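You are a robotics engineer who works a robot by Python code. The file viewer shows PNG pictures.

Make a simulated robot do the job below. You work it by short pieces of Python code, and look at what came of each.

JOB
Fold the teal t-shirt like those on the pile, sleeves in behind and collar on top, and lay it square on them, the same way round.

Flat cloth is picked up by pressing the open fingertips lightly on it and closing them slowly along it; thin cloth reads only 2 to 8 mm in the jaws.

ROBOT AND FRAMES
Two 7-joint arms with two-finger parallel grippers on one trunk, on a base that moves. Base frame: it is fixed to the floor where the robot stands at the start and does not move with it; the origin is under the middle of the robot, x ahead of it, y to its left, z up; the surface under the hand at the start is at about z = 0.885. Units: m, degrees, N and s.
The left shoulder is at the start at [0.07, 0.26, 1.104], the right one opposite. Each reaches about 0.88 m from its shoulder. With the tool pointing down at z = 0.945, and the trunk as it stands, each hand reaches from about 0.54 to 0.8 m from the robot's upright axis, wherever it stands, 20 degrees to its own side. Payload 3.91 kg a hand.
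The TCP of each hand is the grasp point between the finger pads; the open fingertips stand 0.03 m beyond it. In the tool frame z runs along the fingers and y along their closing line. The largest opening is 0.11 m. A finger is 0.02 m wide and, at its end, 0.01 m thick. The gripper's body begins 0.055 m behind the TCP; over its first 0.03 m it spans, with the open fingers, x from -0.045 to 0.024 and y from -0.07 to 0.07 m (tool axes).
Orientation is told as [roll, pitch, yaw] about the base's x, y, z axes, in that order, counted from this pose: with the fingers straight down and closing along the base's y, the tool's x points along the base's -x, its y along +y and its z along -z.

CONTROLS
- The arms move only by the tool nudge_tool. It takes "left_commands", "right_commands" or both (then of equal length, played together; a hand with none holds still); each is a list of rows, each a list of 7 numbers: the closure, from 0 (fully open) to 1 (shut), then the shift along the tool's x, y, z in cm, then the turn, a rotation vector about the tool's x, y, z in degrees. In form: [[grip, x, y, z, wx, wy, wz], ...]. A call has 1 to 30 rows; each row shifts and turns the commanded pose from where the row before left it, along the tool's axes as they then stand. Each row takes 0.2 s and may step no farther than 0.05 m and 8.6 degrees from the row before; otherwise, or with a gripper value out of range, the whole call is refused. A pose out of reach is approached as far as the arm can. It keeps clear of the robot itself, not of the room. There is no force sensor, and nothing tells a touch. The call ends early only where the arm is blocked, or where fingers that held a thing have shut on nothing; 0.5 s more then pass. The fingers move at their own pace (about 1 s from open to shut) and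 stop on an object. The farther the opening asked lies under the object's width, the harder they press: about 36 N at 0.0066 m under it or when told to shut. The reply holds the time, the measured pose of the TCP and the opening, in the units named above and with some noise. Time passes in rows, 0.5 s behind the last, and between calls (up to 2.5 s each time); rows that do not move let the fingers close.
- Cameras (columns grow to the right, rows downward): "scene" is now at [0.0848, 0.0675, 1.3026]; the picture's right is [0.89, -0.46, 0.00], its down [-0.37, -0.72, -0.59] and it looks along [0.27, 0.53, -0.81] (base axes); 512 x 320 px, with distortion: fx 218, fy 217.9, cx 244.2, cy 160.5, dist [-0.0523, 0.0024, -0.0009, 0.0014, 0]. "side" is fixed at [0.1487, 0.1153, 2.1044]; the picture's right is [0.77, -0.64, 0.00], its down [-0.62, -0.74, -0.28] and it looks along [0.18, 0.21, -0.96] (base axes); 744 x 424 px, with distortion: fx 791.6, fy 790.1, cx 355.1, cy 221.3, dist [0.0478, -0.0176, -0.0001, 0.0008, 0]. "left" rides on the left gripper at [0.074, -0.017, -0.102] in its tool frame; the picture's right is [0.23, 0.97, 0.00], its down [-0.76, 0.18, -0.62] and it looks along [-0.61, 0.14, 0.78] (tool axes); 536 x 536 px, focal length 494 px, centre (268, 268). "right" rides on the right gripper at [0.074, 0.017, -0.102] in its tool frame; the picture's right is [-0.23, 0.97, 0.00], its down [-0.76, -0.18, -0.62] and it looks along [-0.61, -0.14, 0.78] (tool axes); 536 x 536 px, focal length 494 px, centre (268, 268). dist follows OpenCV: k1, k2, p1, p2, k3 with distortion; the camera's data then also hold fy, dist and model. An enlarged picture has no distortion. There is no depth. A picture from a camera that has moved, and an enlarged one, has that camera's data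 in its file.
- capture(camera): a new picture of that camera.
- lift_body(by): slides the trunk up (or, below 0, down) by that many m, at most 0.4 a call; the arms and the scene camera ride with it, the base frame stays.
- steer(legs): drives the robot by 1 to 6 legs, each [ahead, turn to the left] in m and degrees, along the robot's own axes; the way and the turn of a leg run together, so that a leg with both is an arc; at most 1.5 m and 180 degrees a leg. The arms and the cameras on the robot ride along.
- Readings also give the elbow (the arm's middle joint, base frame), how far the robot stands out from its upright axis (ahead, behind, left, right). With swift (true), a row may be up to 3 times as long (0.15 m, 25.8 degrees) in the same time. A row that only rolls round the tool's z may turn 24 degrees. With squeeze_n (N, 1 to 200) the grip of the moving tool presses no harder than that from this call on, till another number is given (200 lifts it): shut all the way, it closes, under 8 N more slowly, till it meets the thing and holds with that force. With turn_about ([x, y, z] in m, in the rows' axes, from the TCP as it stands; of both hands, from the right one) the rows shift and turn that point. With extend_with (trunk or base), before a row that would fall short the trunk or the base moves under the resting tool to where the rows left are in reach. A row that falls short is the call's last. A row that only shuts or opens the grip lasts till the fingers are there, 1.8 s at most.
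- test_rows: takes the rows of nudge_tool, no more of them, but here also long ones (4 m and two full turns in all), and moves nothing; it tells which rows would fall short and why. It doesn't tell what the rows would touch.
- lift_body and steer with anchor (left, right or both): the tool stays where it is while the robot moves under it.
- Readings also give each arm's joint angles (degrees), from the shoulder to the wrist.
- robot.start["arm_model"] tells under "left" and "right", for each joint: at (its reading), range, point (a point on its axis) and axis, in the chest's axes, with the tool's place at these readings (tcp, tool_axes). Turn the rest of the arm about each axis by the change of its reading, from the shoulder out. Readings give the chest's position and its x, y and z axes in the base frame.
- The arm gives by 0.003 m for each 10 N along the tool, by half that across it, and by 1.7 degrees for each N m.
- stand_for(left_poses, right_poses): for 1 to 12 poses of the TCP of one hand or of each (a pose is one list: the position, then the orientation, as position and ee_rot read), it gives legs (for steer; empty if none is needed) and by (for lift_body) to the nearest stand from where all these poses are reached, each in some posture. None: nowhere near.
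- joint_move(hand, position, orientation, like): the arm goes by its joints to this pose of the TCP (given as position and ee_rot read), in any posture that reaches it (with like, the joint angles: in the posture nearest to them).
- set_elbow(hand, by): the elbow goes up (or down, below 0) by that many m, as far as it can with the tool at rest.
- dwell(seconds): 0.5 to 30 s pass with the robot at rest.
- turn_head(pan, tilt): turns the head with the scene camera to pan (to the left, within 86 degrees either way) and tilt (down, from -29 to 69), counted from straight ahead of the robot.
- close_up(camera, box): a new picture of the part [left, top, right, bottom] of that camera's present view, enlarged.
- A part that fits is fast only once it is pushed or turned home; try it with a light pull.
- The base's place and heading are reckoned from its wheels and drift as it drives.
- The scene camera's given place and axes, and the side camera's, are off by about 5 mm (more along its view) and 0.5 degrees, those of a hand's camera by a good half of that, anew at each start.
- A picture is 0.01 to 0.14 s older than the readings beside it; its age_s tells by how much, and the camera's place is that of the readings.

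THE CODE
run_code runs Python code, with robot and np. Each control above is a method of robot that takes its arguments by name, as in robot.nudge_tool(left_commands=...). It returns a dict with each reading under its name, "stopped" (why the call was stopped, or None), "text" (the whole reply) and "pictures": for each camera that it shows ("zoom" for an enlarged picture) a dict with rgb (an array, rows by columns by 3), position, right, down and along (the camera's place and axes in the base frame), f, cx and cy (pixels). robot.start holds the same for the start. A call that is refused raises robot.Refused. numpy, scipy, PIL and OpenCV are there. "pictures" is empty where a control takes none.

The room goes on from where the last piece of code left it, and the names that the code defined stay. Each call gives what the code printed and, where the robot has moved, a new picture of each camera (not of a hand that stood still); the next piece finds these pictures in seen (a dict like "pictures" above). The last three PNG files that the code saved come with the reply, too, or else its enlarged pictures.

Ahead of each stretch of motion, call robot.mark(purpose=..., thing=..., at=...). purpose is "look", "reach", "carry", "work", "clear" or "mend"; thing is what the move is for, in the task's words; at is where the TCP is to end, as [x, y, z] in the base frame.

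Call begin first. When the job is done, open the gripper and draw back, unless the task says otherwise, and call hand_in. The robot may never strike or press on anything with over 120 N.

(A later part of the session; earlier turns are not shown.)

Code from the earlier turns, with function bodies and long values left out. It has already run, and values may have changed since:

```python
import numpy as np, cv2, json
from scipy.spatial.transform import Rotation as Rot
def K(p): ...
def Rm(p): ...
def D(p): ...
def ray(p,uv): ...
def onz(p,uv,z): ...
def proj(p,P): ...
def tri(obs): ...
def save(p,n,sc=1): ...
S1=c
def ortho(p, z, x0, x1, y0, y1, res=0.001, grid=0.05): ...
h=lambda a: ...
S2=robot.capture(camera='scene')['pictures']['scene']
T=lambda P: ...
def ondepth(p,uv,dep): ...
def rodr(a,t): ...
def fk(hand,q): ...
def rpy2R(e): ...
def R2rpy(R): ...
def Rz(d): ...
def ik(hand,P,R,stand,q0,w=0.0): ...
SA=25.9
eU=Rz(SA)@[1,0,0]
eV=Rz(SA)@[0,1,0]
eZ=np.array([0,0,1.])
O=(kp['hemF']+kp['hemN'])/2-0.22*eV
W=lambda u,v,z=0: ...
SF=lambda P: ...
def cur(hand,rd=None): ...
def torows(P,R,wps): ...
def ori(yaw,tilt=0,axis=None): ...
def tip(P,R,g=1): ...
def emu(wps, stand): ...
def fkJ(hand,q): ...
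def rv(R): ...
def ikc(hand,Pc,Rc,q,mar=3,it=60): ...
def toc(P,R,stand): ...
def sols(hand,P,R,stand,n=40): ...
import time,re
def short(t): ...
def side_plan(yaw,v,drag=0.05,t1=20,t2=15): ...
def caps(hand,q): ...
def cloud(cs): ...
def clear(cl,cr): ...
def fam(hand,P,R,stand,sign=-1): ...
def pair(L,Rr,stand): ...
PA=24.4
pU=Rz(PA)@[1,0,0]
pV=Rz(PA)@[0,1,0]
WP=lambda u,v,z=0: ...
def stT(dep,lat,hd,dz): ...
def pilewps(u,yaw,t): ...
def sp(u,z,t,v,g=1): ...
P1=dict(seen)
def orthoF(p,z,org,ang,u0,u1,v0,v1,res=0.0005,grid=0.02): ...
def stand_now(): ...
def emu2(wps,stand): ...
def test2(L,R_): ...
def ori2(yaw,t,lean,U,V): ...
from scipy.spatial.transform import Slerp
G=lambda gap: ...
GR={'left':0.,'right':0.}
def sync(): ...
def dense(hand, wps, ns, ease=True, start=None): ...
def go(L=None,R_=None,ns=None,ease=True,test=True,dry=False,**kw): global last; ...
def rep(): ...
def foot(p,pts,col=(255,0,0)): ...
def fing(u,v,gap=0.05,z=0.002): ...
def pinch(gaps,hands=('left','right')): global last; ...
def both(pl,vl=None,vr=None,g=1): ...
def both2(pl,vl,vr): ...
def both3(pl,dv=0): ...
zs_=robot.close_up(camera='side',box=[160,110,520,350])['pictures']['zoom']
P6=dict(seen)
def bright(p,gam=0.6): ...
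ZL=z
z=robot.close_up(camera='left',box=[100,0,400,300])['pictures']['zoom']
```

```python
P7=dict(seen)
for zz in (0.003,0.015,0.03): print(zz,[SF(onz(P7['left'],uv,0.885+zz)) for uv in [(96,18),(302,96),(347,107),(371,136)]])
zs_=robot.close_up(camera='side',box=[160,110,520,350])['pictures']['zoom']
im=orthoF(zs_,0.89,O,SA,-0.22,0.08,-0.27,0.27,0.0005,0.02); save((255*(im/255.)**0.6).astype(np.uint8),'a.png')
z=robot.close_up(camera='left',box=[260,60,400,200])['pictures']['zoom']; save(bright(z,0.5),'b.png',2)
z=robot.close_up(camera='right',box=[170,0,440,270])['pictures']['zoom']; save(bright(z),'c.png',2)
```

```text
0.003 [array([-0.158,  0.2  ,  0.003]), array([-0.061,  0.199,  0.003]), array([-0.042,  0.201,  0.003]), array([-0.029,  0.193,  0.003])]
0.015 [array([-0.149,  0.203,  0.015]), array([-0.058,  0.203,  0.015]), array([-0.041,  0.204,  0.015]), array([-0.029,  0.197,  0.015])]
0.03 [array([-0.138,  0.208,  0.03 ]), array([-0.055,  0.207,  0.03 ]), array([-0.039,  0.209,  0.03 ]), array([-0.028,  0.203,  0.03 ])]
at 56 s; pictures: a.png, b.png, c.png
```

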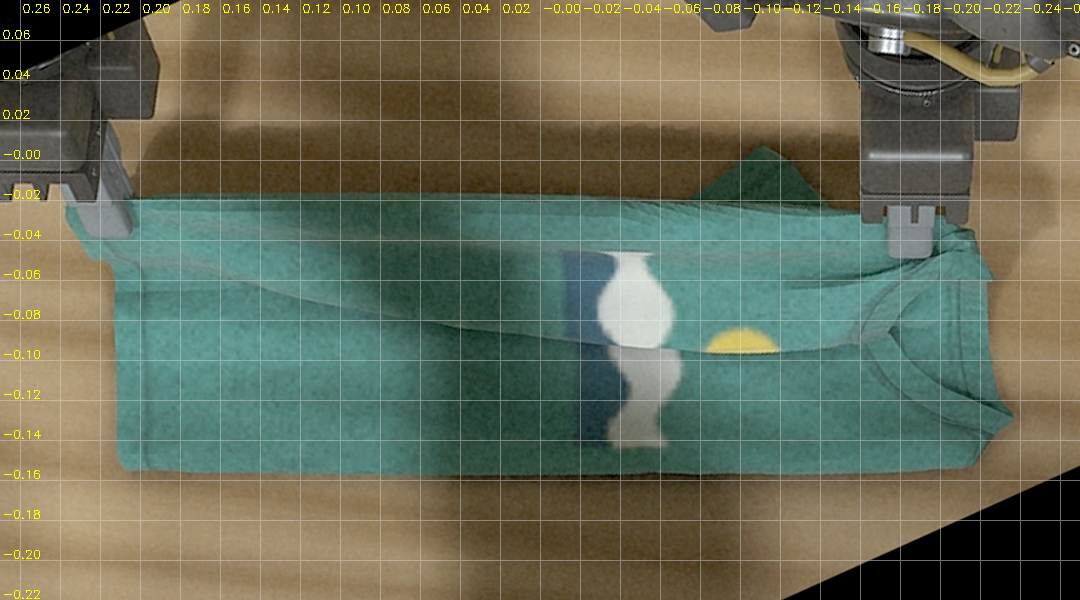

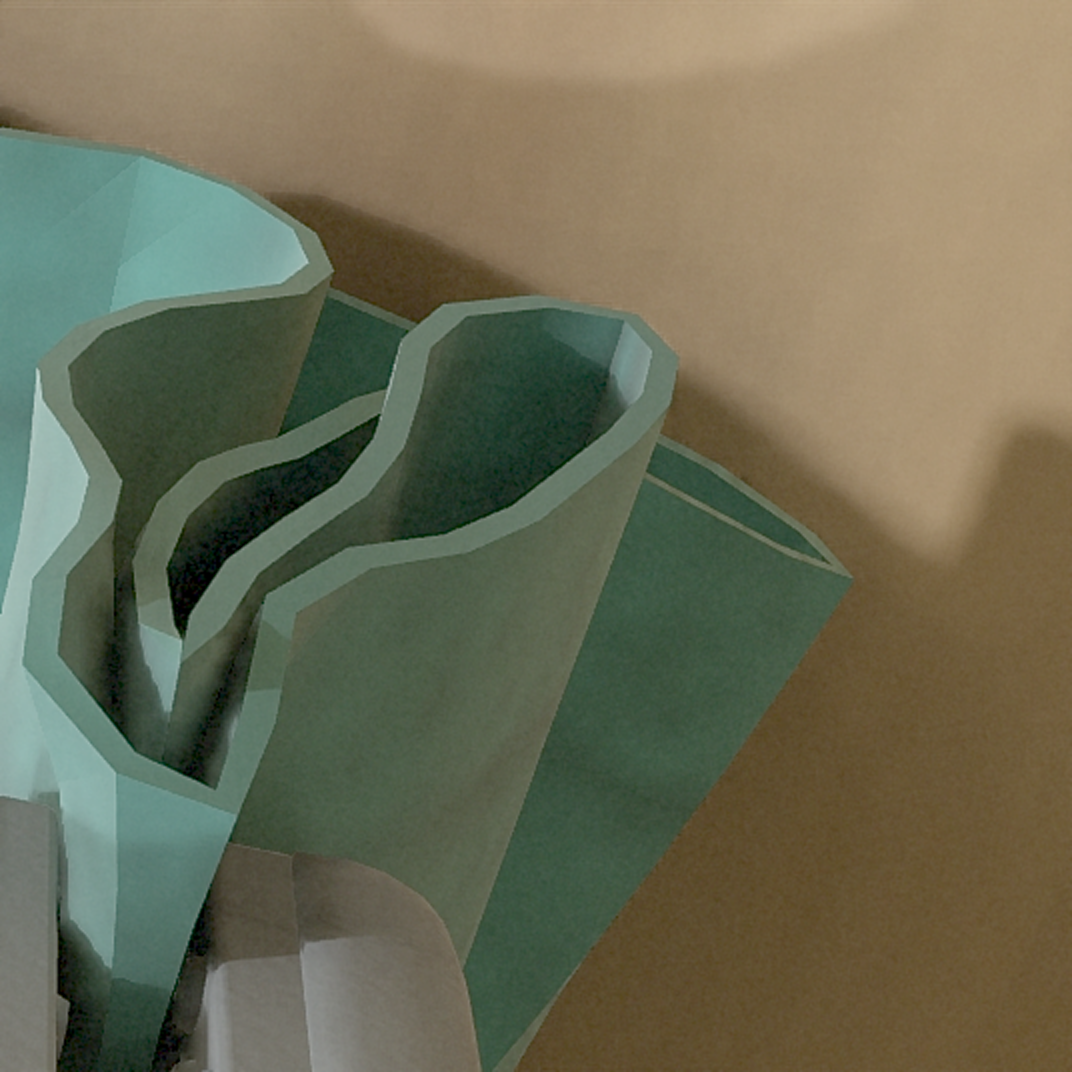

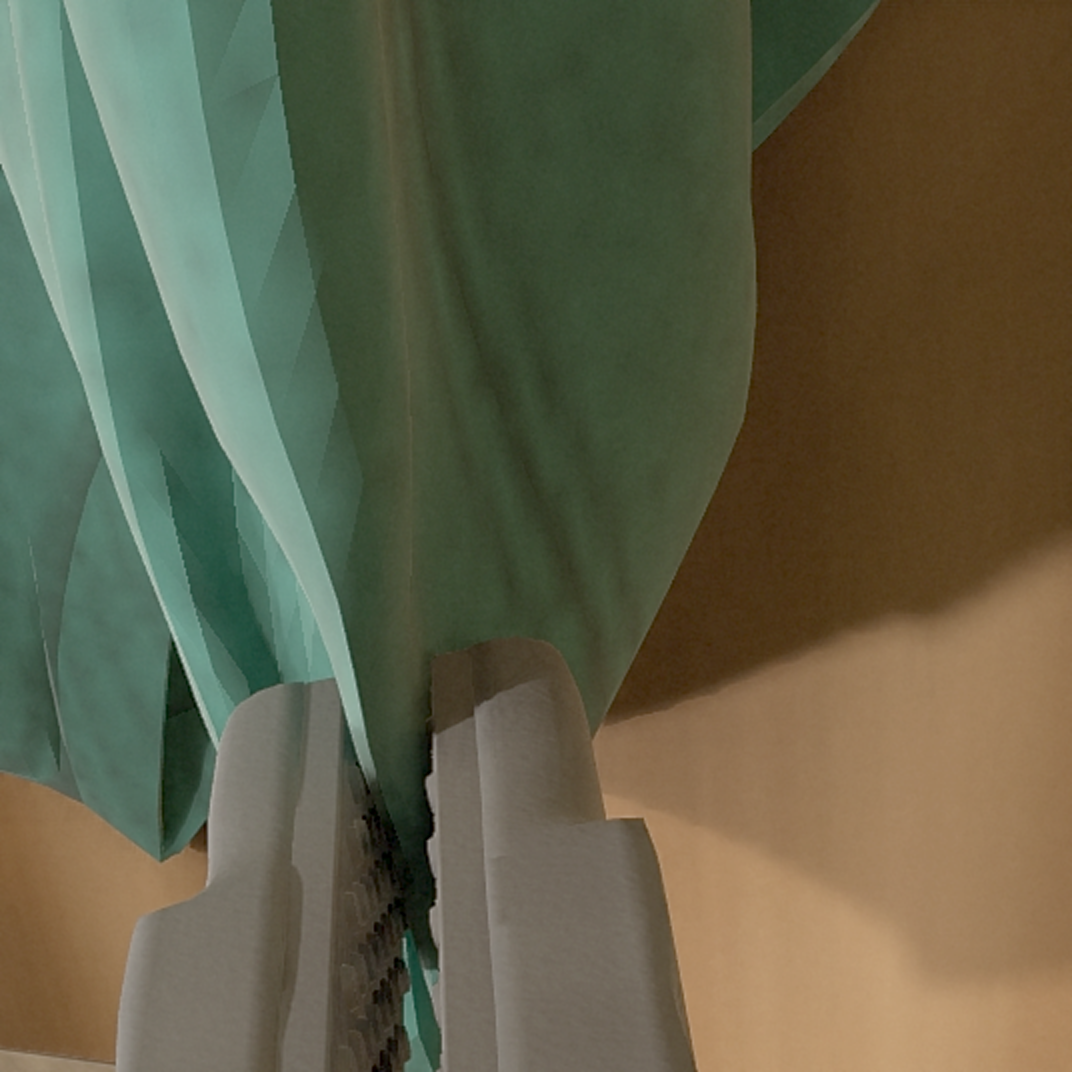

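```python
go(*both3([(-0.024,0.048,23),(-0.003,0.031,22)],0.0015),[4,3])
z=robot.close_up(camera='left',box=[120,40,400,260])['pictures']['zoom']; save(bright(z),'b.png',2)
zs_=robot.close_up(camera='side',box=[160,110,520,350])['pictures']['zoom']
im=orthoF(zs_,0.89,O,SA,-0.22,0.08,-0.27,0.27,0.0005,0.02); save((255*(im/255.)**0.6).astype(np.uint8),'a.png')
```

```text
left rows 7 max step 1.4 cm 0.7 deg
right rows 7 max step 1.4 cm 0.7 deg
t 57.7 stopped None chest z 1.2242
left tip [0.    0.189 0.031] err mm [ 0.5 -0.4  0.1] rot err [ 0.1  0.4 -0.1] gap 0.0044 [103.1, 17.5, -145.7, 57.9, -73.2, 49.5, 28.3] elbow [0.38  0.412 1.282]
right tip [-0.006 -0.189  0.031] err mm [-0.3 -0.3 -0.2] rot err [ 0.1  0.3 -0.1] gap 0.0051 [101.1, -13.5, -134.5, 53.7, -63.6, 56.7, -109.6] elbow [ 0.447 -0.092  1.273]
at 58 s; pictures: scene, right, left, side, b.png, a.png
```

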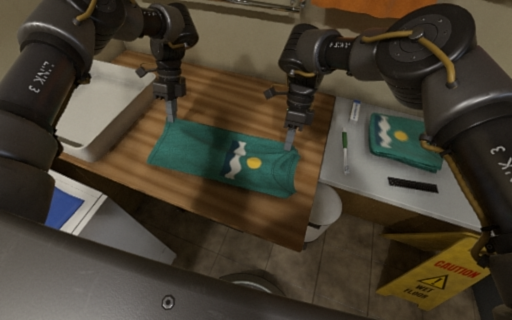

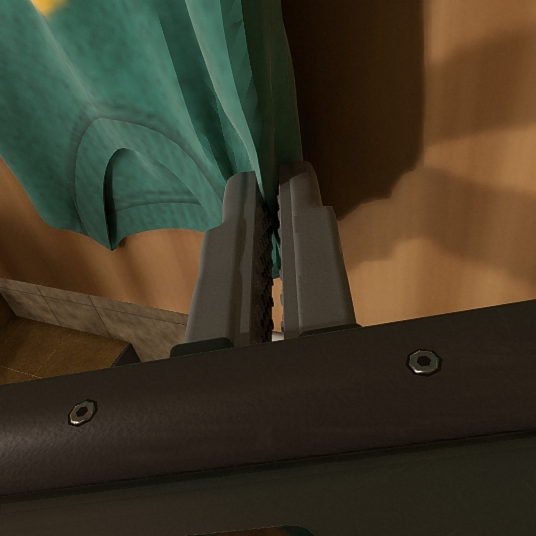

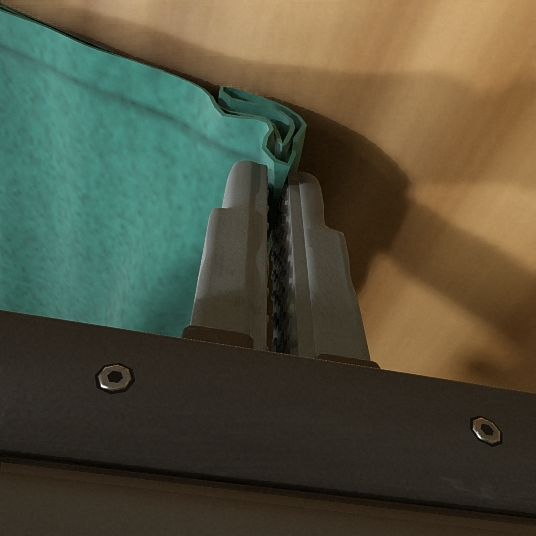

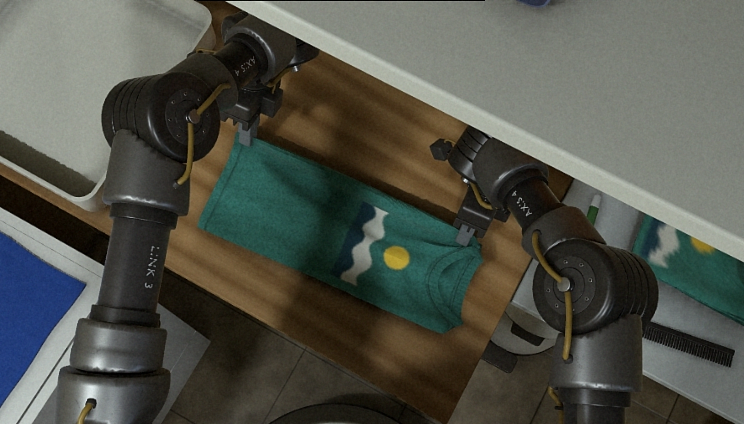

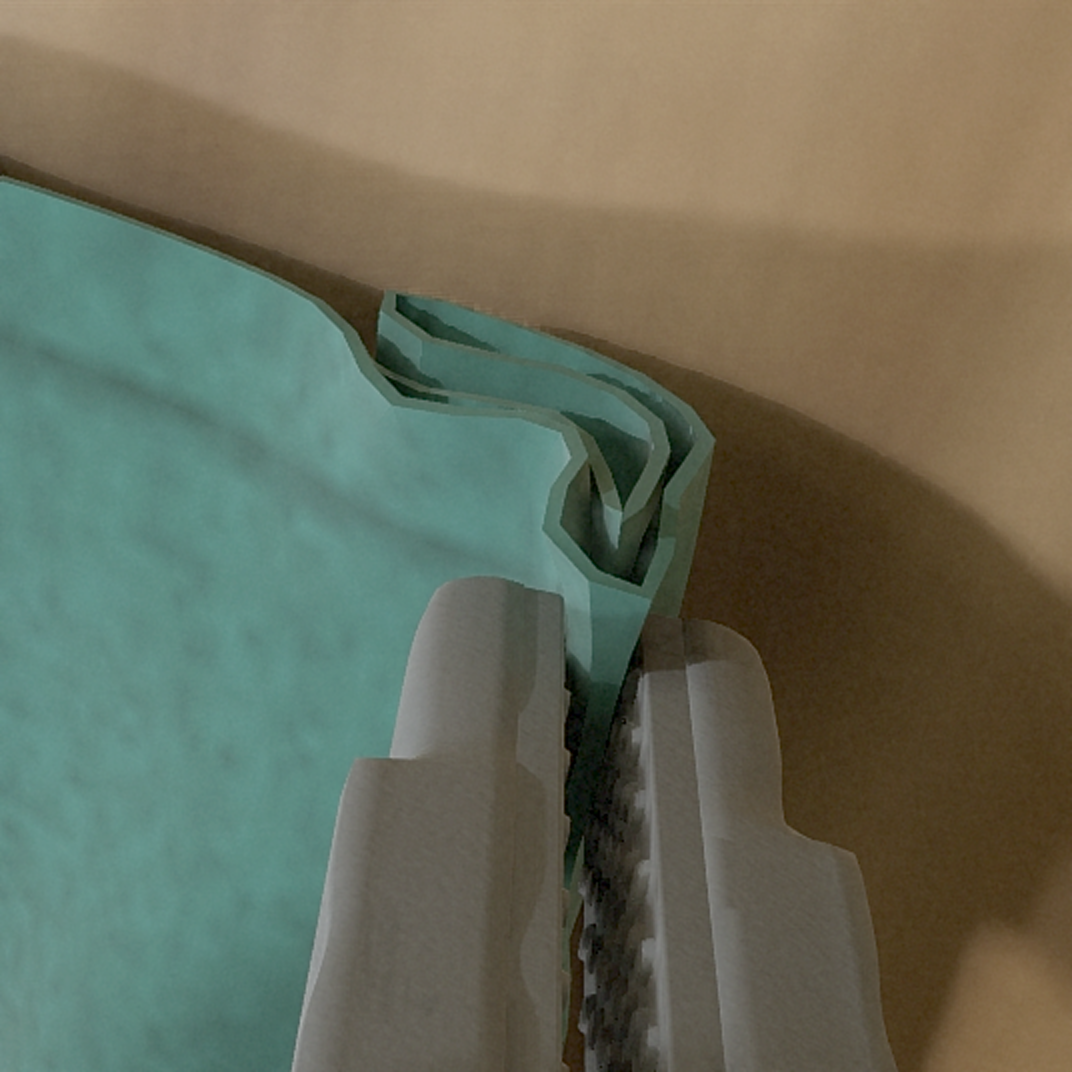

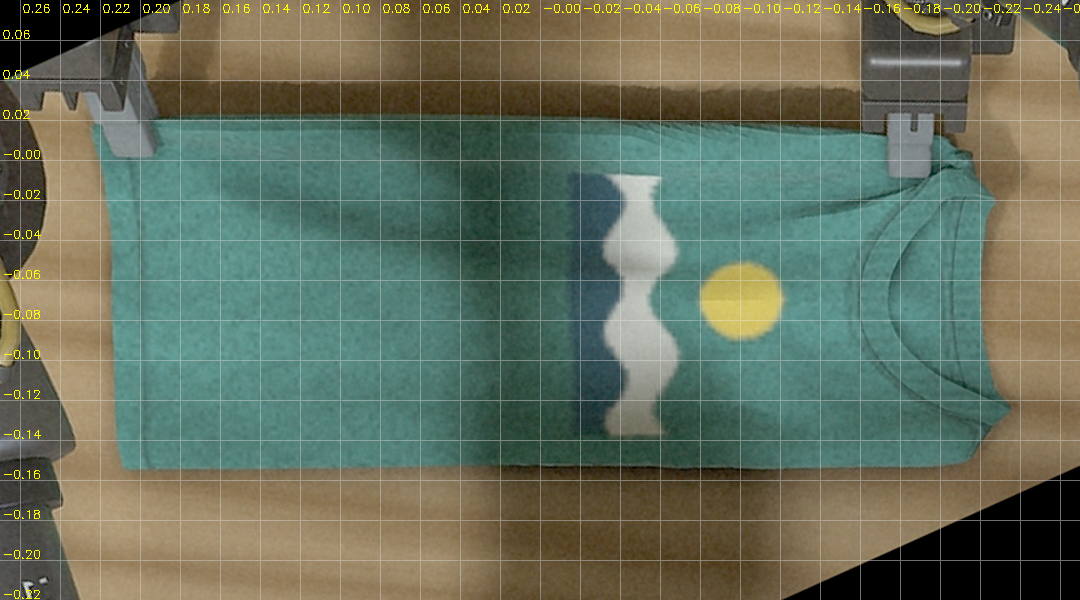

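```python
go(*both3([(0.009,0.021,21),(0.021,0.013,20)],0.0015),[3,3])
z=robot.close_up(camera='left',box=[120,40,400,260])['pictures']['zoom']; save(bright(z),'b.png',2)
zs_=robot.close_up(camera='side',box=[160,110,520,350])['pictures']['zoom']
im=orthoF(zs_,0.89,O,SA,-0.22,0.08,-0.27,0.27,0.0005,0.02); save((255*(im/255.)**0.6).astype(np.uint8),'a.png')
```

```text
left rows 6 max step 0.7 cm 0.5 deg
right rows 6 max step 0.7 cm 0.5 deg
t 59.8 stopped None chest z 1.2242
left tip [0.024 0.189 0.013] err mm [ 0.1 -0.3  0.2] rot err [0.2 0.2 0.1] gap 0.0044 [99.2, 14.4, -147.9, 49.0, -71.7, 52.0, 25.8] elbow [0.39  0.394 1.258]
right tip [ 0.017 -0.189  0.012] err mm [-0.4 -0.7 -0.6] rot err [-0.   0.  -0.2] gap 0.0051 [98.4, -16.6, -141.1, 46.1, -60.2, 59.9, -110.7] elbow [ 0.441 -0.075  1.253]
at 60 s; pictures: scene, right, left, side, b.png, a.png
```

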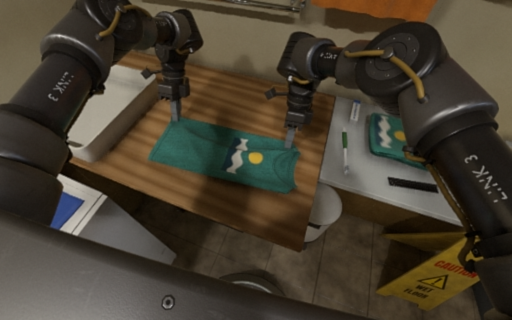

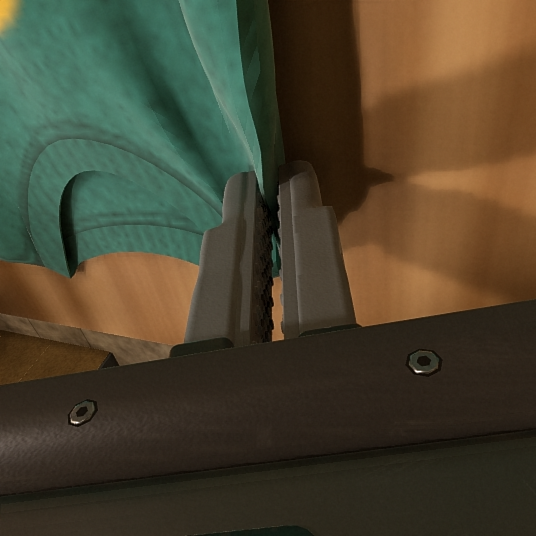

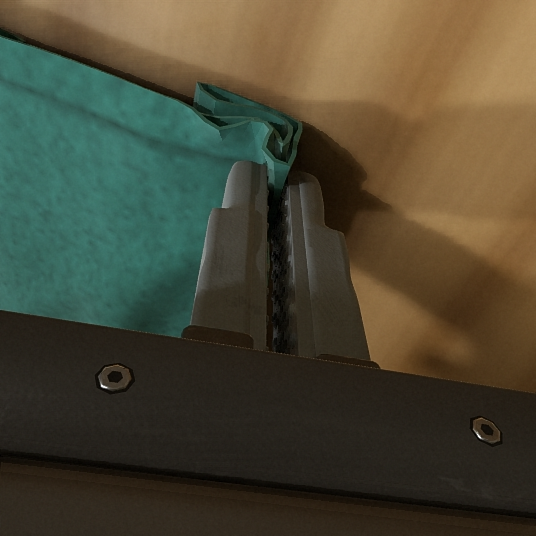

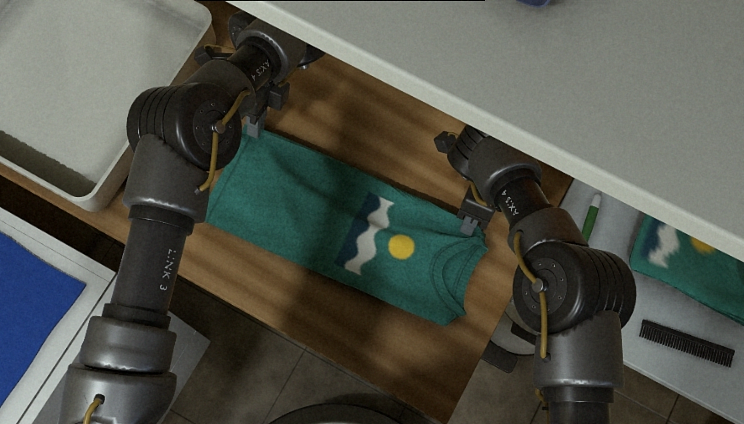

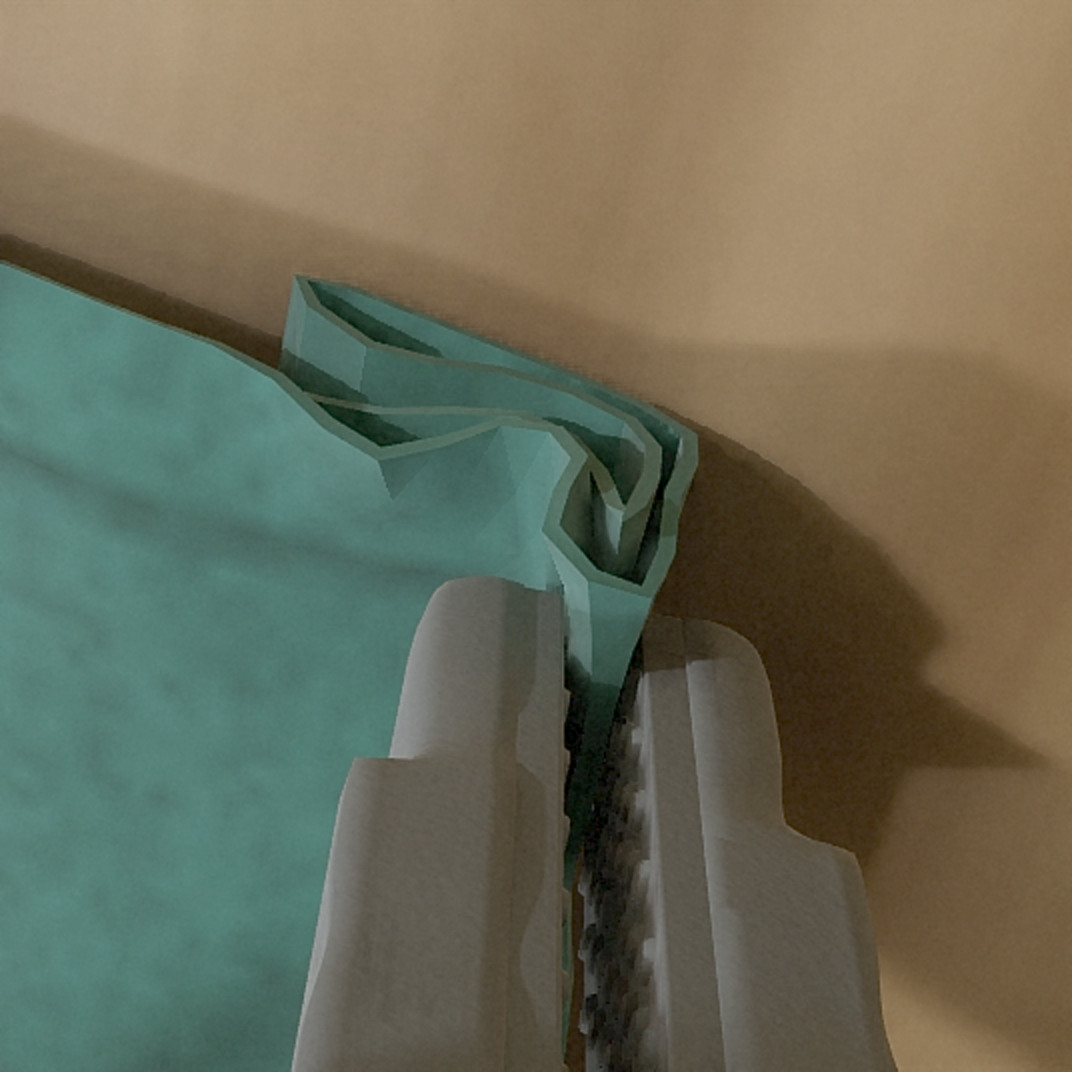

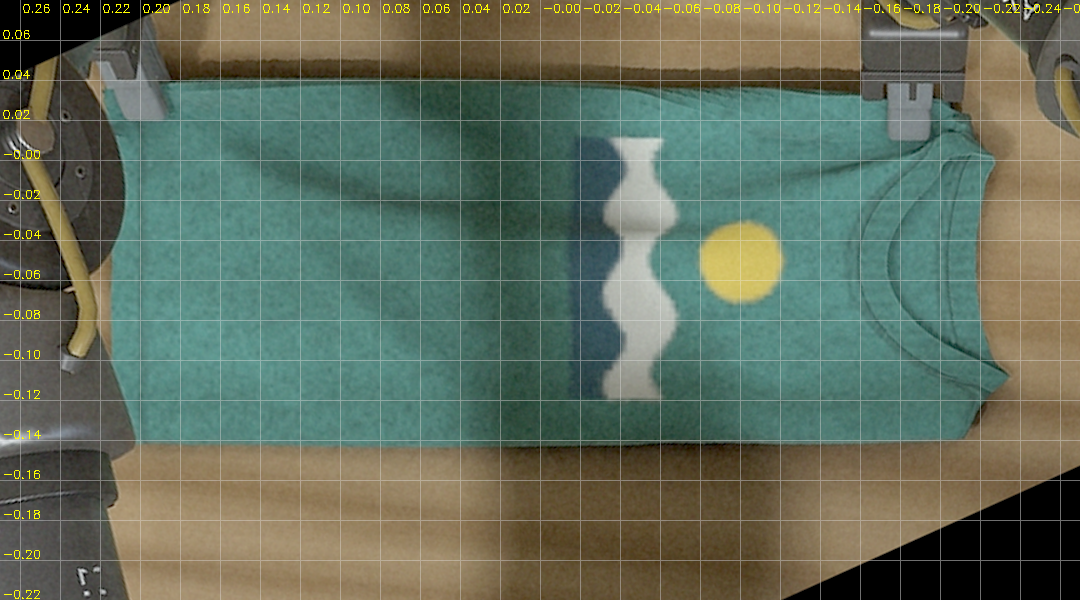

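```python
save(P1['scene']['rgb'][0:60,200:460],'a.png',4)
save(S1['rgb'][0:90,120:460],'b.png',4)
save(S2['rgb'][90:220,230:512],'c.png',4)
```

```text
at 60 s; pictures: a.png, b.png, c.png
```

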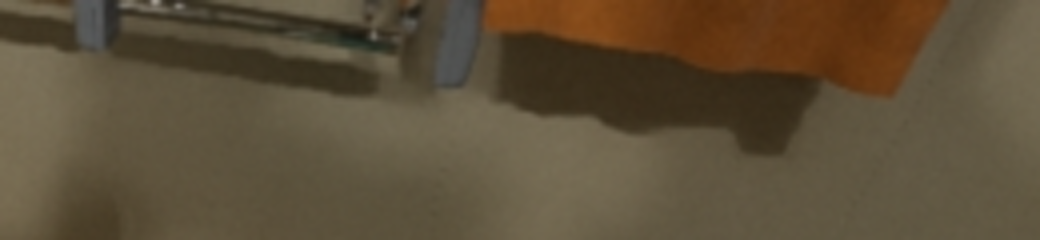

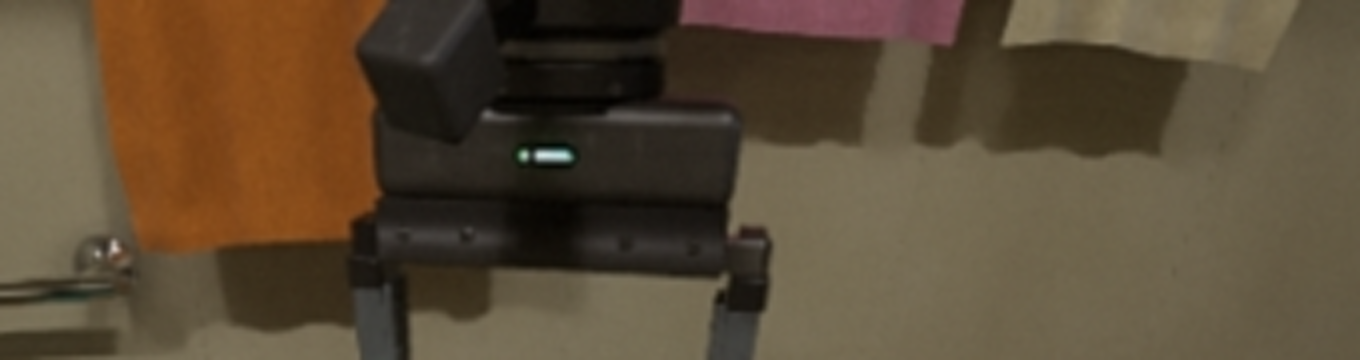

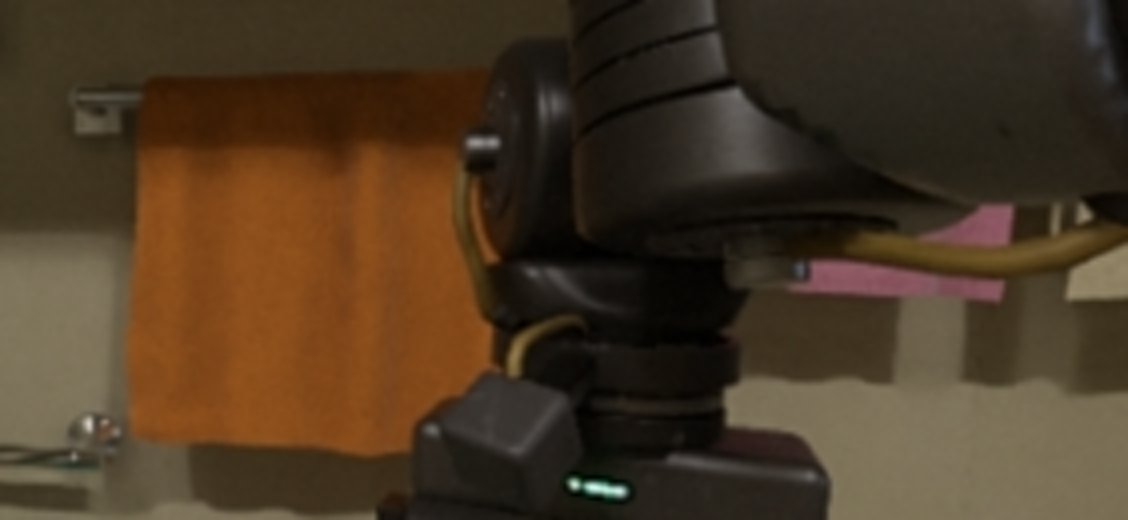

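```python
n=np.cross(ray(S2,(262.5,199.5)),ray(S2,(330,203))); o2=np.array(S2['position'])
for uv in [(325,8),(350,12),(378,18),(423,24)]:
    d=ray(P1['scene'],uv); o=np.array(P1['scene']['position']); print(T(o+d*((o2-o)@n)/(d@n)))
print('rail end',T(tri([(P1['scene'],(298.7,12.5)),(S2,(255,206))])[0]))
UN,UF,VM=-0.117,0.018,0.002
def chain(farhand,tn,tf,A,B,tn2=None,tf2=None,fy=0,ny=0,lean0=(0,0),lean1=(0,0)):
    out={}
    for hnd in('left','right'):
        far=hnd==farhand; u=UF if far else UN; t=tf if far else tn; t2=(tf2 if far else tn2); t2=t if t2 is None else t2
        yw=(fy if far else ny); s=1 if hnd=='left' else -1; i=0 if hnd=='left' else 1
        a=[tip(W(u,s*0.13,0.08),ori(SA-45+yw/2,t/2,eV)),tip(W(u,VM,0.04),ori(SA+yw,t,eV)),tip(W(u,VM,0.003),ori(SA+yw,t,eV)),tip(W(u,VM-0.04,0.265),ori2(SA+yw,t,s*8,eU,eV))]
        pu=0.0675 if far else -0.0675
        b=[tip(WP(pu,-0.21,0.225),ori2(PA+yw,t2,lean0[i],pU,pV)),tip(WP(pu,-0.11,0.11),ori2(PA+yw,t2,(lean0[i]+lean1[i])/2,pU,pV)),tip(WP(pu,-0.012,0.02),ori2(PA+yw,t2,lean1[i],pU,pV)),tip(WP(pu,0.02,0.08),ori2(PA+yw,t2,lean1[i],pU,pV))]
        out[hnd]=emu2(a,A)+emu2(b,B)
    return out['left'],out['right']
def sh(t):
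    x=t['text']
    if 'fall short' not in x: return 'OK'
    return ' ; '.join(re.sub(r' \(1 is at the shoulder\)| hand would fall short','',l).split(' degrees')[0] for l in x.split('\n') if 'short' in l)
for tn,tf in((-20,-10),(-25,-10),(-25,-15)):
  for A in [(0,0,42,0.12),(0,0,46,0.12),(0,0,44,0.2)]:
    L,R_=chain('left',tn,tf,A,A); print(tn,tf,A,sh(test2(L[:4],R_[:4])))
```

```text
[0.72  0.072 1.222]
[0.721 0.015 1.222]
[ 0.685 -0.043  1.232]
[ 0.762 -0.152  1.212]
rail end [0.81  0.143 1.172]
-20 -10 (0, 0, 42, 0.12) OK
-20 -10 (0, 0, 46, 0.12) OK
-20 -10 (0, 0, 44, 0.2) OK
-25 -10 (0, 0, 42, 0.12) OK
-25 -10 (0, 0, 46, 0.12) OK
-25 -10 (0, 0, 44, 0.2) OK
-25 -15 (0, 0, 42, 0.12) OK
-25 -15 (0, 0, 46, 0.12) OK
-25 -15 (0, 0, 44, 0.2) OK
at 60 s; pictures: scene, side
```

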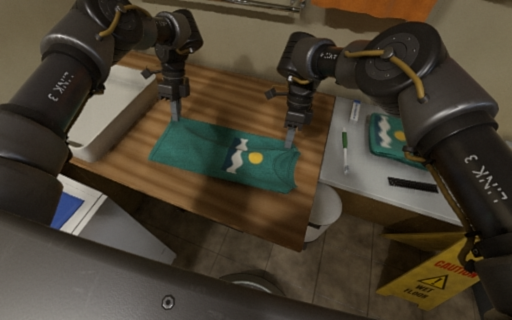

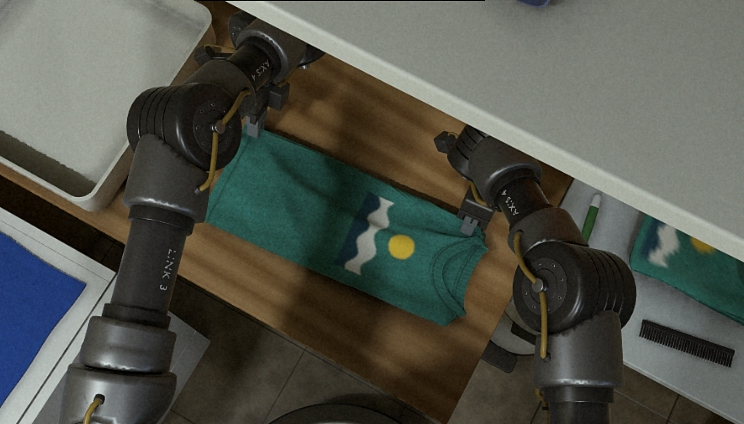

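```python
def chain(farhand,tg,ttop,tend,A,B,lean0=(15,0),lean1=(15,5),fy=0):
    out={}
    for hnd in('left','right'):
        far=int(hnd==farhand); u=UF if far else UN; yw=fy*far; s=1 if hnd=='left' else -1; i=0 if hnd=='left' else 1
        t=tg[far]; t1=ttop[far]; t2=tend[far]
        a=[tip(W(u,s*0.13,0.08),ori(SA-45+yw/2,t/2,eV)),tip(W(u,VM,0.04),ori(SA+yw,t,eV)),tip(W(u,VM,0.003),ori(SA+yw,t,eV)),tip(W(u,VM-0.04,0.26),ori2(SA+yw,t,s*8,eU,eV))]
        pu=0.0675 if far else -0.0675
        b=[tip(WP(pu,-0.21,0.213),ori2(PA+yw,t1,lean0[i],pU,pV)),tip(WP(pu,-0.11,0.11),ori2(PA+yw,(t1+t2)/2,(lean0[i]+lean1[i])/2,pU,pV)),tip(WP(pu,-0.005,0.02),ori2(PA+yw,t2,lean1[i],pU,pV)),tip(WP(pu-0.03,0.01,0.07),ori2(PA+yw,t2,lean1[i],pU,pV))]
        out[hnd]=emu2(a,A)+emu2(b,B)
    return out['left'],out['right']
for fh,hds in(('left',(44,50)),('right',(52,60))):
 for tg in((-30,-20),(-40,-30),(-35,-30)):
  for hd in hds:
   for dz in(0.12,0.2):
    A=(0,0,hd,dz); L,R_=chain(fh,tg,tg,tg,A,A); print(fh,tg,A,sh(test2(L[:4],R_[:4])))
```

```text
left (-30, -20) (0, 0, 44, 0.12) OK
left (-30, -20) (0, 0, 44, 0.2) OK
left (-30, -20) (0, 0, 50, 0.12) OK
left (-30, -20) (0, 0, 50, 0.2) OK
left (-40, -30) (0, 0, 44, 0.12) right: row 2, 3, 4 (row 2: joint 2, 5 at its end; short by 0.038 m and 13.0
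left (-40, -30) (0, 0, 44, 0.2) right: row 2, 3, 4 (row 2: joint 2, 5 at its end; short by 0.046 m and 16.0
left (-40, -30) (0, 0, 50, 0.12) right: row 2, 3, 4 (row 2: joint 2, 5 at its end; short by 0.017 m and 6.0
left (-40, -30) (0, 0, 50, 0.2) right: row 2, 3, 4 (row 2: joint 2, 5 at its end; short by 0.028 m and 9.0
left (-35, -30) (0, 0, 44, 0.12) right: row 2, 3, 4 (row 2: joint 2, 5 at its end; short by 0.017 m and 6.0
left (-35, -30) (0, 0, 44, 0.2) right: row 2, 3, 4 (row 2: joint 2, 5 at its end; short by 0.024 m and 8.0
left (-35, -30) (0, 0, 50, 0.12) OK
left (-35, -30) (0, 0, 50, 0.2) OK
right (-30, -20) (0, 0, 52, 0.12) left: row 2, 3, 4 (row 2: joint 5, 7 at its end; short by 0.01 m and 4.0
right (-30, -20) (0, 0, 52, 0.2) left: row 4 (row 4: joint 5, 7 at its end; short by 0.18 m and 5.0
right (-30, -20) (0, 0, 60, 0.12) left: row 4 (row 4: joint 5, 7 at its end; short by 0.108 m and 4.0
right (-30, -20) (0, 0, 60, 0.2) left: row 4 (row 4: joint 5, 7 at its end; short by 0.044 m and 1.0
right (-40, -30) (0, 0, 52, 0.12) left: row 2, 3, 4 (row 2: joint 5, 7 at its end; short by 0.02 m and 7.0
right (-40, -30) (0, 0, 52, 0.2) left: row 4 (row 4: joint 5, 7 at its end; short by 0.202 m and 6.0
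right (-40, -30) (0, 0, 60, 0.12) left: row 4 (row 4: joint 5, 7 at its end; short by 0.206 m and 6.0
right (-40, -30) (0, 0, 60, 0.2) left: row 4 (row 4: joint 5, 7 at its end; short by 0.12 m and 4.0
right (-35, -30) (0, 0, 52, 0.12) left: row 2, 3, 4 (row 2: joint 5, 7 at its end; short by 0.016 m and 6.0
right (-35, -30) (0, 0, 52, 0.2) left: row 4 (row 4: joint 5, 7 at its end; short by 0.195 m and 6.0
right (-35, -30) (0, 0, 60, 0.12) left: row 4 (row 4: joint 5, 7 at its end; short by 0.174 m and 5.0
right (-35, -30) (0, 0, 60, 0.2) left: row 4 (row 4: joint 5, 7 at its end; short by 0.098 m and 3.0
at 60 s; pictures: scene, side
```

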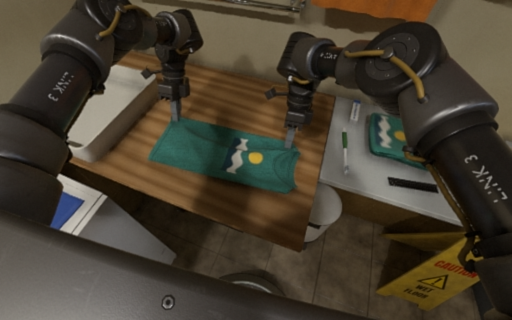

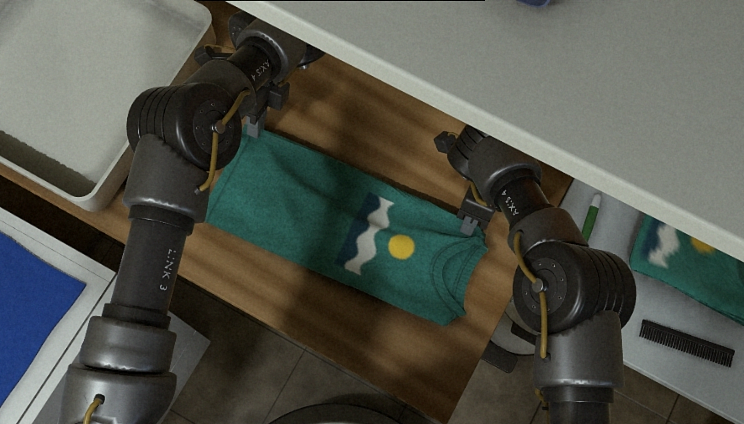

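```python
tg=(-33,-28); A=(0,0,49,0.12)
for s_ in [(0,0,-10),(0,0,0),(0.04,-0.08,-10),(0.04,-0.08,0),(0.04,-0.08,10),(0.07,-0.15,0),(0.07,-0.15,12),(0.1,-0.22,10),(0.1,-0.22,20),(0.1,-0.28,24)]:
    for dz in (0.12,0.2):
        B=stT(*s_,dz); L,R_=chain('left',tg,(-44,-40),(-35,-30),(0,0,49,dz),B); print(s_,dz,sh(test2(L,R_)))
```

```text
(0, 0, -10) 0.12 left: row 5, 6, 7, 8 (row 5: joint 2, 3, 7 at its end; short by 0.048 m and 10.0 ; right: row 5, 6, 7, 8 (row 5: joint 3, 7 at its end; short by 0.118 m and 23.0
(0, 0, -10) 0.2 left: row 5 (row 5: the arm is stretched; short by 0.005 m and 1.0 ; right: row 5, 6, 7, 8 (row 5: joint 3, 7 at its end; short by 0.118 m and 23.0
(0, 0, 0) 0.12 left: row 5, 6 (row 5: the arm would meet the robot's body; short by 0.106 m and 20.0 ; right: row 5, 6, 7, 8 (row 5: joint 3, 7 at its end; short by 0.125 m and 20.0
(0, 0, 0) 0.2 left: row 5, 6 (row 5: joint 2 at its end; short by 0.055 m and 10.0 ; right: row 5, 6, 7, 8 (row 5: joint 3, 7 at its end; short by 0.124 m and 20.0
(0.04, -0.08, -10) 0.12 left: row 6, 7, 8 (row 6: joint 5, 7 at its end; short by 0.084 m and 3.0 ; right: row 5, 6, 7, 8 (row 5: joint 3, 7 at its end; short by 0.067 m and 17.0
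(0.04, -0.08, -10) 0.2 left: row 8 (row 8: joint 5, 7 at its end; short by 0.017 m and 0.0 ; right: row 5, 6, 7, 8 (row 5: joint 3, 7 at its end; short by 0.068 m and 18.0
(0.04, -0.08, 0) 0.12 left: row 8 (row 8: joint 5, 7 at its end; short by 0.017 m and 0.0 ; right: row 5, 6, 7, 8 (row 5: joint 3, 7 at its end; short by 0.069 m and 15.0
(0.04, -0.08, 0) 0.2 right: row 5, 6, 7, 8 (row 5: joint 3, 7 at its end; short by 0.068 m and 14.0
(0.04, -0.08, 10) 0.12 left: row 5, 6 (row 5: joint 2 at its end; short by 0.068 m and 13.0 ; right: row 5, 6, 7 (row 5: joint 3, 7 at its end; short by 0.078 m and 12.0
(0.04, -0.08, 10) 0.2 left: row 5 (row 5: joint 2 at its end; short by 0.034 m and 6.0 ; right: row 5, 6, 7 (row 5: joint 3, 7 at its end; short by 0.076 m and 12.0
(0.07, -0.15, 0) 0.12 left: row 6, 7, 8 (row 6: joint 5, 7 at its end; short by 0.132 m and 4.0 ; right: row 5, 6, 7, 8 (row 5: joint 3, 7 at its end; short by 0.031 m and 9.0
(0.07, -0.15, 0) 0.2 left: row 8 (row 8: joint 5, 7 at its end; short by 0.01 m and 0.0 ; right: row 5, 6, 7, 8 (row 5: joint 3, 7 at its end; short by 0.03 m and 9.0
(0.07, -0.15, 12) 0.12 right: row 5, 6 (row 5: joint 3, 7 at its end; short by 0.034 m and 6.0
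(0.07, -0.15, 12) 0.2 right: row 5, 6 (row 5: joint 3, 7 at its end; short by 0.031 m and 6.0
(0.1, -0.22, 10) 0.12 left: row 5, 6, 7, 8 (row 5: joint 5, 7 at its end; short by 0.022 m and 9.0 ; right: row 5, 7 (row 5: joint 7 at its end; short by 0.006 m and 2.0
(0.1, -0.22, 10) 0.2 left: row 6 (row 6: joint 5, 7 at its end; short by 0.143 m and 5.0 ; right: row 7, 8 (row 7: joint 2, 7 at its end; short by 0.018 m and 1.0
(0.1, -0.22, 20) 0.12 OK
(0.1, -0.22, 20) 0.2 OK
(0.1, -0.28, 24) 0.12 OK
(0.1, -0.28, 24) 0.2 OK
at 60 s; pictures: scene, side
```

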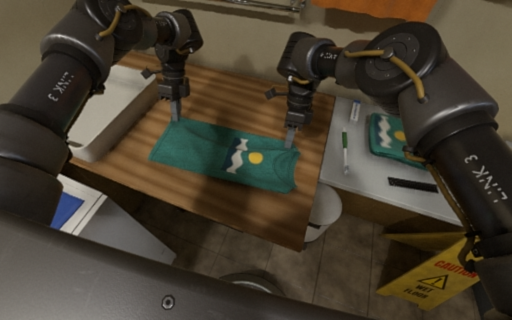

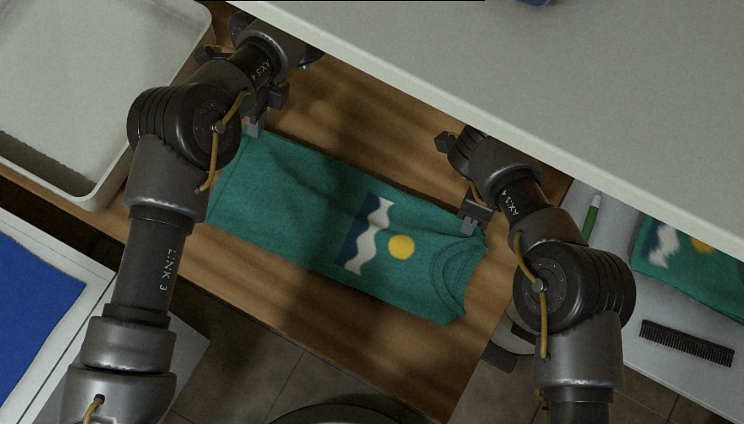

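```python
print('cabinet foot',[T(onz(S1,h(uv),0)) for uv in [(830,505),(940,635)]],[T(onz(P1['scene'],uv,0)) for uv in [(484,285),(482,312)]],'counter end',T(onz(S1,h((920,375)),0.885)))
for s_ in [(0.08,-0.1,5),(0.12,-0.12,8),(0.12,-0.16,12),(0.15,-0.18,12),(0.12,-0.2,17)]:
    for l0 in ((15,-15),(15,15),(25,25),(5,0)):
        B=stT(*s_,0.16); L,R_=chain('left',tg,(-44,-40),(-35,-30),(0,0,49,0.16),B,lean0=l0); print(s_,l0,sh(test2(L,R_)))
```

```text
cabinet foot [array([ 0.727, -1.284,  0.   ]), array([ 0.317, -1.3  ,  0.   ])] [array([ 0.72 , -1.285,  0.   ]), array([ 0.558, -1.249,  0.   ])] counter end [ 0.498 -0.761  0.885]
(0.08, -0.1, 5) (15, -15) left: row 8 (row 8: joint 5, 7 at its end; short by 0.022 m and 0.0 ; right: row 5, 6, 7 (row 5: joint 3, 7 at its end; short by 0.055 m and 11.0
(0.08, -0.1, 5) (15, 15) left: row 8 (row 8: joint 5, 7 at its end; short by 0.022 m and 0.0 ; right: row 5, 6 (row 5: joint 3, 7 at its end; short by 0.042 m and 10.0
(0.08, -0.1, 5) (25, 25) left: row 8 (row 8: joint 5, 7 at its end; short by 0.022 m and 0.0 ; right: row 5, 6, 7 (row 5: joint 3, 7 at its end; short by 0.038 m and 11.0
(0.08, -0.1, 5) (5, 0) left: row 5 (row 5: joint 2 at its end; short by 0.026 m and 7.0 ; right: row 5, 6, 7 (row 5: joint 7 at its end; short by 0.051 m and 11.0
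(0.12, -0.12, 8) (15, -15) left: row 6, 7, 8 (row 6: joint 5, 7 at its end; short by 0.084 m and 3.0 ; right: row 5, 6 (row 5: joint 3, 7 at its end; short by 0.039 m and 9.0
(0.12, -0.12, 8) (15, 15) left: row 6, 7, 8 (row 6: joint 5, 7 at its end; short by 0.084 m and 3.0 ; right: row 5, 6 (row 5: joint 3, 7 at its end; short by 0.02 m and 5.0
(0.12, -0.12, 8) (25, 25) left: row 6, 7, 8 (row 6: joint 5, 7 at its end; short by 0.071 m and 3.0 ; right: row 5 (row 5: joint 3, 7 at its end; short by 0.014 m and 4.0
(0.12, -0.12, 8) (5, 0) left: row 5, 6, 7, 8 (row 5: joint 2 at its end; short by 0.013 m and 4.0 ; right: row 5, 6 (row 5: joint 7 at its end; short by 0.033 m and 8.0
(0.12, -0.16, 12) (15, -15) left: row 6, 7, 8 (row 6: joint 5, 7 at its end; short by 0.084 m and 3.0 ; right: row 5, 6 (row 5: joint 7 at its end; short by 0.023 m and 5.0
(0.12, -0.16, 12) (15, 15) left: row 6, 7, 8 (row 6: joint 5, 7 at its end; short by 0.084 m and 3.0
(0.12, -0.16, 12) (25, 25) left: row 8 (row 8: joint 5, 7 at its end; short by 0.036 m and 0.0
(0.12, -0.16, 12) (5, 0) left: row 5, 6, 7, 8 (row 5: joint 2, 5 at its end; short by 0.005 m and 1.0 ; right: row 5 (row 5: joint 3, 7 at its end; short by 0.013 m and 3.0
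(0.15, -0.18, 12) (15, -15) left: row 5, 6, 7, 8 (row 5: joint 5, 7 at its end; short by 0.029 m and 17.0 ; right: row 5 (row 5: joint 7 at its end; short by 0.006 m and 2.0
(0.15, -0.18, 12) (15, 15) left: row 5, 6, 7, 8 (row 5: joint 5, 7 at its end; short by 0.031 m and 17.0
(0.15, -0.18, 12) (25, 25) left: row 5, 6, 7, 8 (row 5: joint 5, 7 at its end; short by 0.033 m and 20.0
(0.15, -0.18, 12) (5, 0) left: row 5, 6, 7, 8 (row 5: joint 5, 7 at its end; short by 0.028 m and 15.0
(0.12, -0.2, 17) (15, -15) left: row 8 (row 8: joint 5, 7 at its end; short by 0.008 m and 0.0 ; right: row 5 (row 5: joint 7 at its end; short by 0.004 m and 1.0
(0.12, -0.2, 17) (15, 15) left: row 8 (row 8: joint 5, 7 at its end; short by 0.008 m and 0.0
(0.12, -0.2, 17) (25, 25) left: row 8 (row 8: joint 5, 7 at its end; short by 0.008 m and 0.0
(0.12, -0.2, 17) (5, 0) left: row 8 (row 8: joint 5, 7 at its end; short by 0.008 m and 0.0
at 60 s; pictures: scene, side
```

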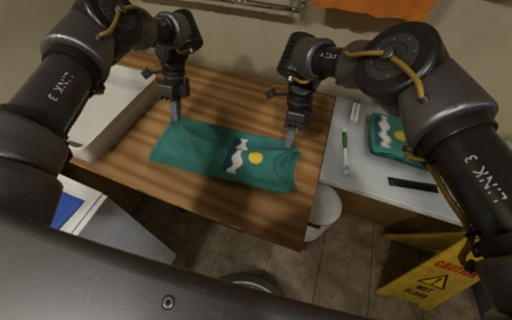

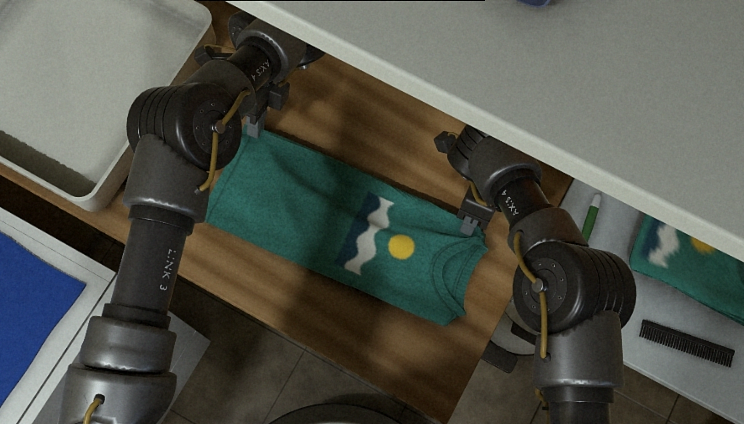

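```python
TN,TF=-33,-28; g1=G(0.055)
A=(0,0,49,stand_now()[3])
preL=emu2([tip(W(UF,VM,0.075),ori(SA,TF,eV),g1)],A)[0]; preR=emu2([tip(W(UN,VM,0.075),ori(SA,TN,eV),g1)],A)[0]
def mid(a,b,f,dz=0,g=None):
    R=Slerp([0,1],Rot.from_matrix(np.array([a[1],b[1]])))(f).as_matrix()
    return (a[0]+(b[0]-a[0])*f+dz*eZ,R,a[2]+(b[2]-a[2])*f)
w1L,w1R=[w[0] for w in both3([(0.034,0.048,16,G(0.028))])]
GR0=dict(GR); GR['left']=GR['right']=G(0.02)
Lw=[w1L,mid(w1L,preL,0.4,0.03),preL]; Rw=[w1R,mid(w1R,preR,0.65,0.025),preR]
print(SF(preL[0]),SF(preR[0]))
ok=go(Lw,Rw,[6,11,11],dry=True)
GR.update(GR0)
if ok:
    robot.mark(purpose='clear',thing='the teal t-shirt, far fold',at=[float(x) for x in w1R[0]])
    last=robot.nudge_tool(left_commands=[[G(0.02),0,0,0,0,0,0]],right_commands=[[G(0.02),0,0,0,0,0,0]]); GR['left']=GR['right']=G(0.02)
    robot.mark(purpose='reach',thing='the teal t-shirt, middle fold line',at=[float(x) for x in tip(W(UN,VM,0.006),ori(SA,TN,eV))[0]])
    go(Lw,Rw,[6,11,11])
```

```text
[ 0.04  -0.202  0.102] [-0.089 -0.154  0.1  ]
left rows 28 max step 2.9 cm 6.3 deg
right rows 28 max step 1.7 cm 7.4 deg
dry ok
left rows 28 max step 2.9 cm 6.3 deg
right rows 28 max step 1.7 cm 7.4 deg
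t 70.8 stopped stopped in row 27 (left hand): the arm was blocked; the commanded pose is now the measured one chest z 1.2239
left tip [ 0.048 -0.165  0.081] err mm [-21.8  41.5   6.5] rot err [ -4.2   1.  -14.9] gap 0.0524 [96.3, 14.9, -98.5, 96.1, -60.0, -10.5, 133.0] elbow [0.394 0.384 1.26 ]
right tip [-0.067 -0.175  0.075] err mm [ 13.5 -11.4   0.4] rot err [ 4.1  3.3 -4. ] gap 0.0551 [115.6, -17.4, -118.1, 110.4, -73.2, -6.3, -116.9] elbow [ 0.408 -0.067  1.364]
at 71 s; pictures: scene, right, left, side
```

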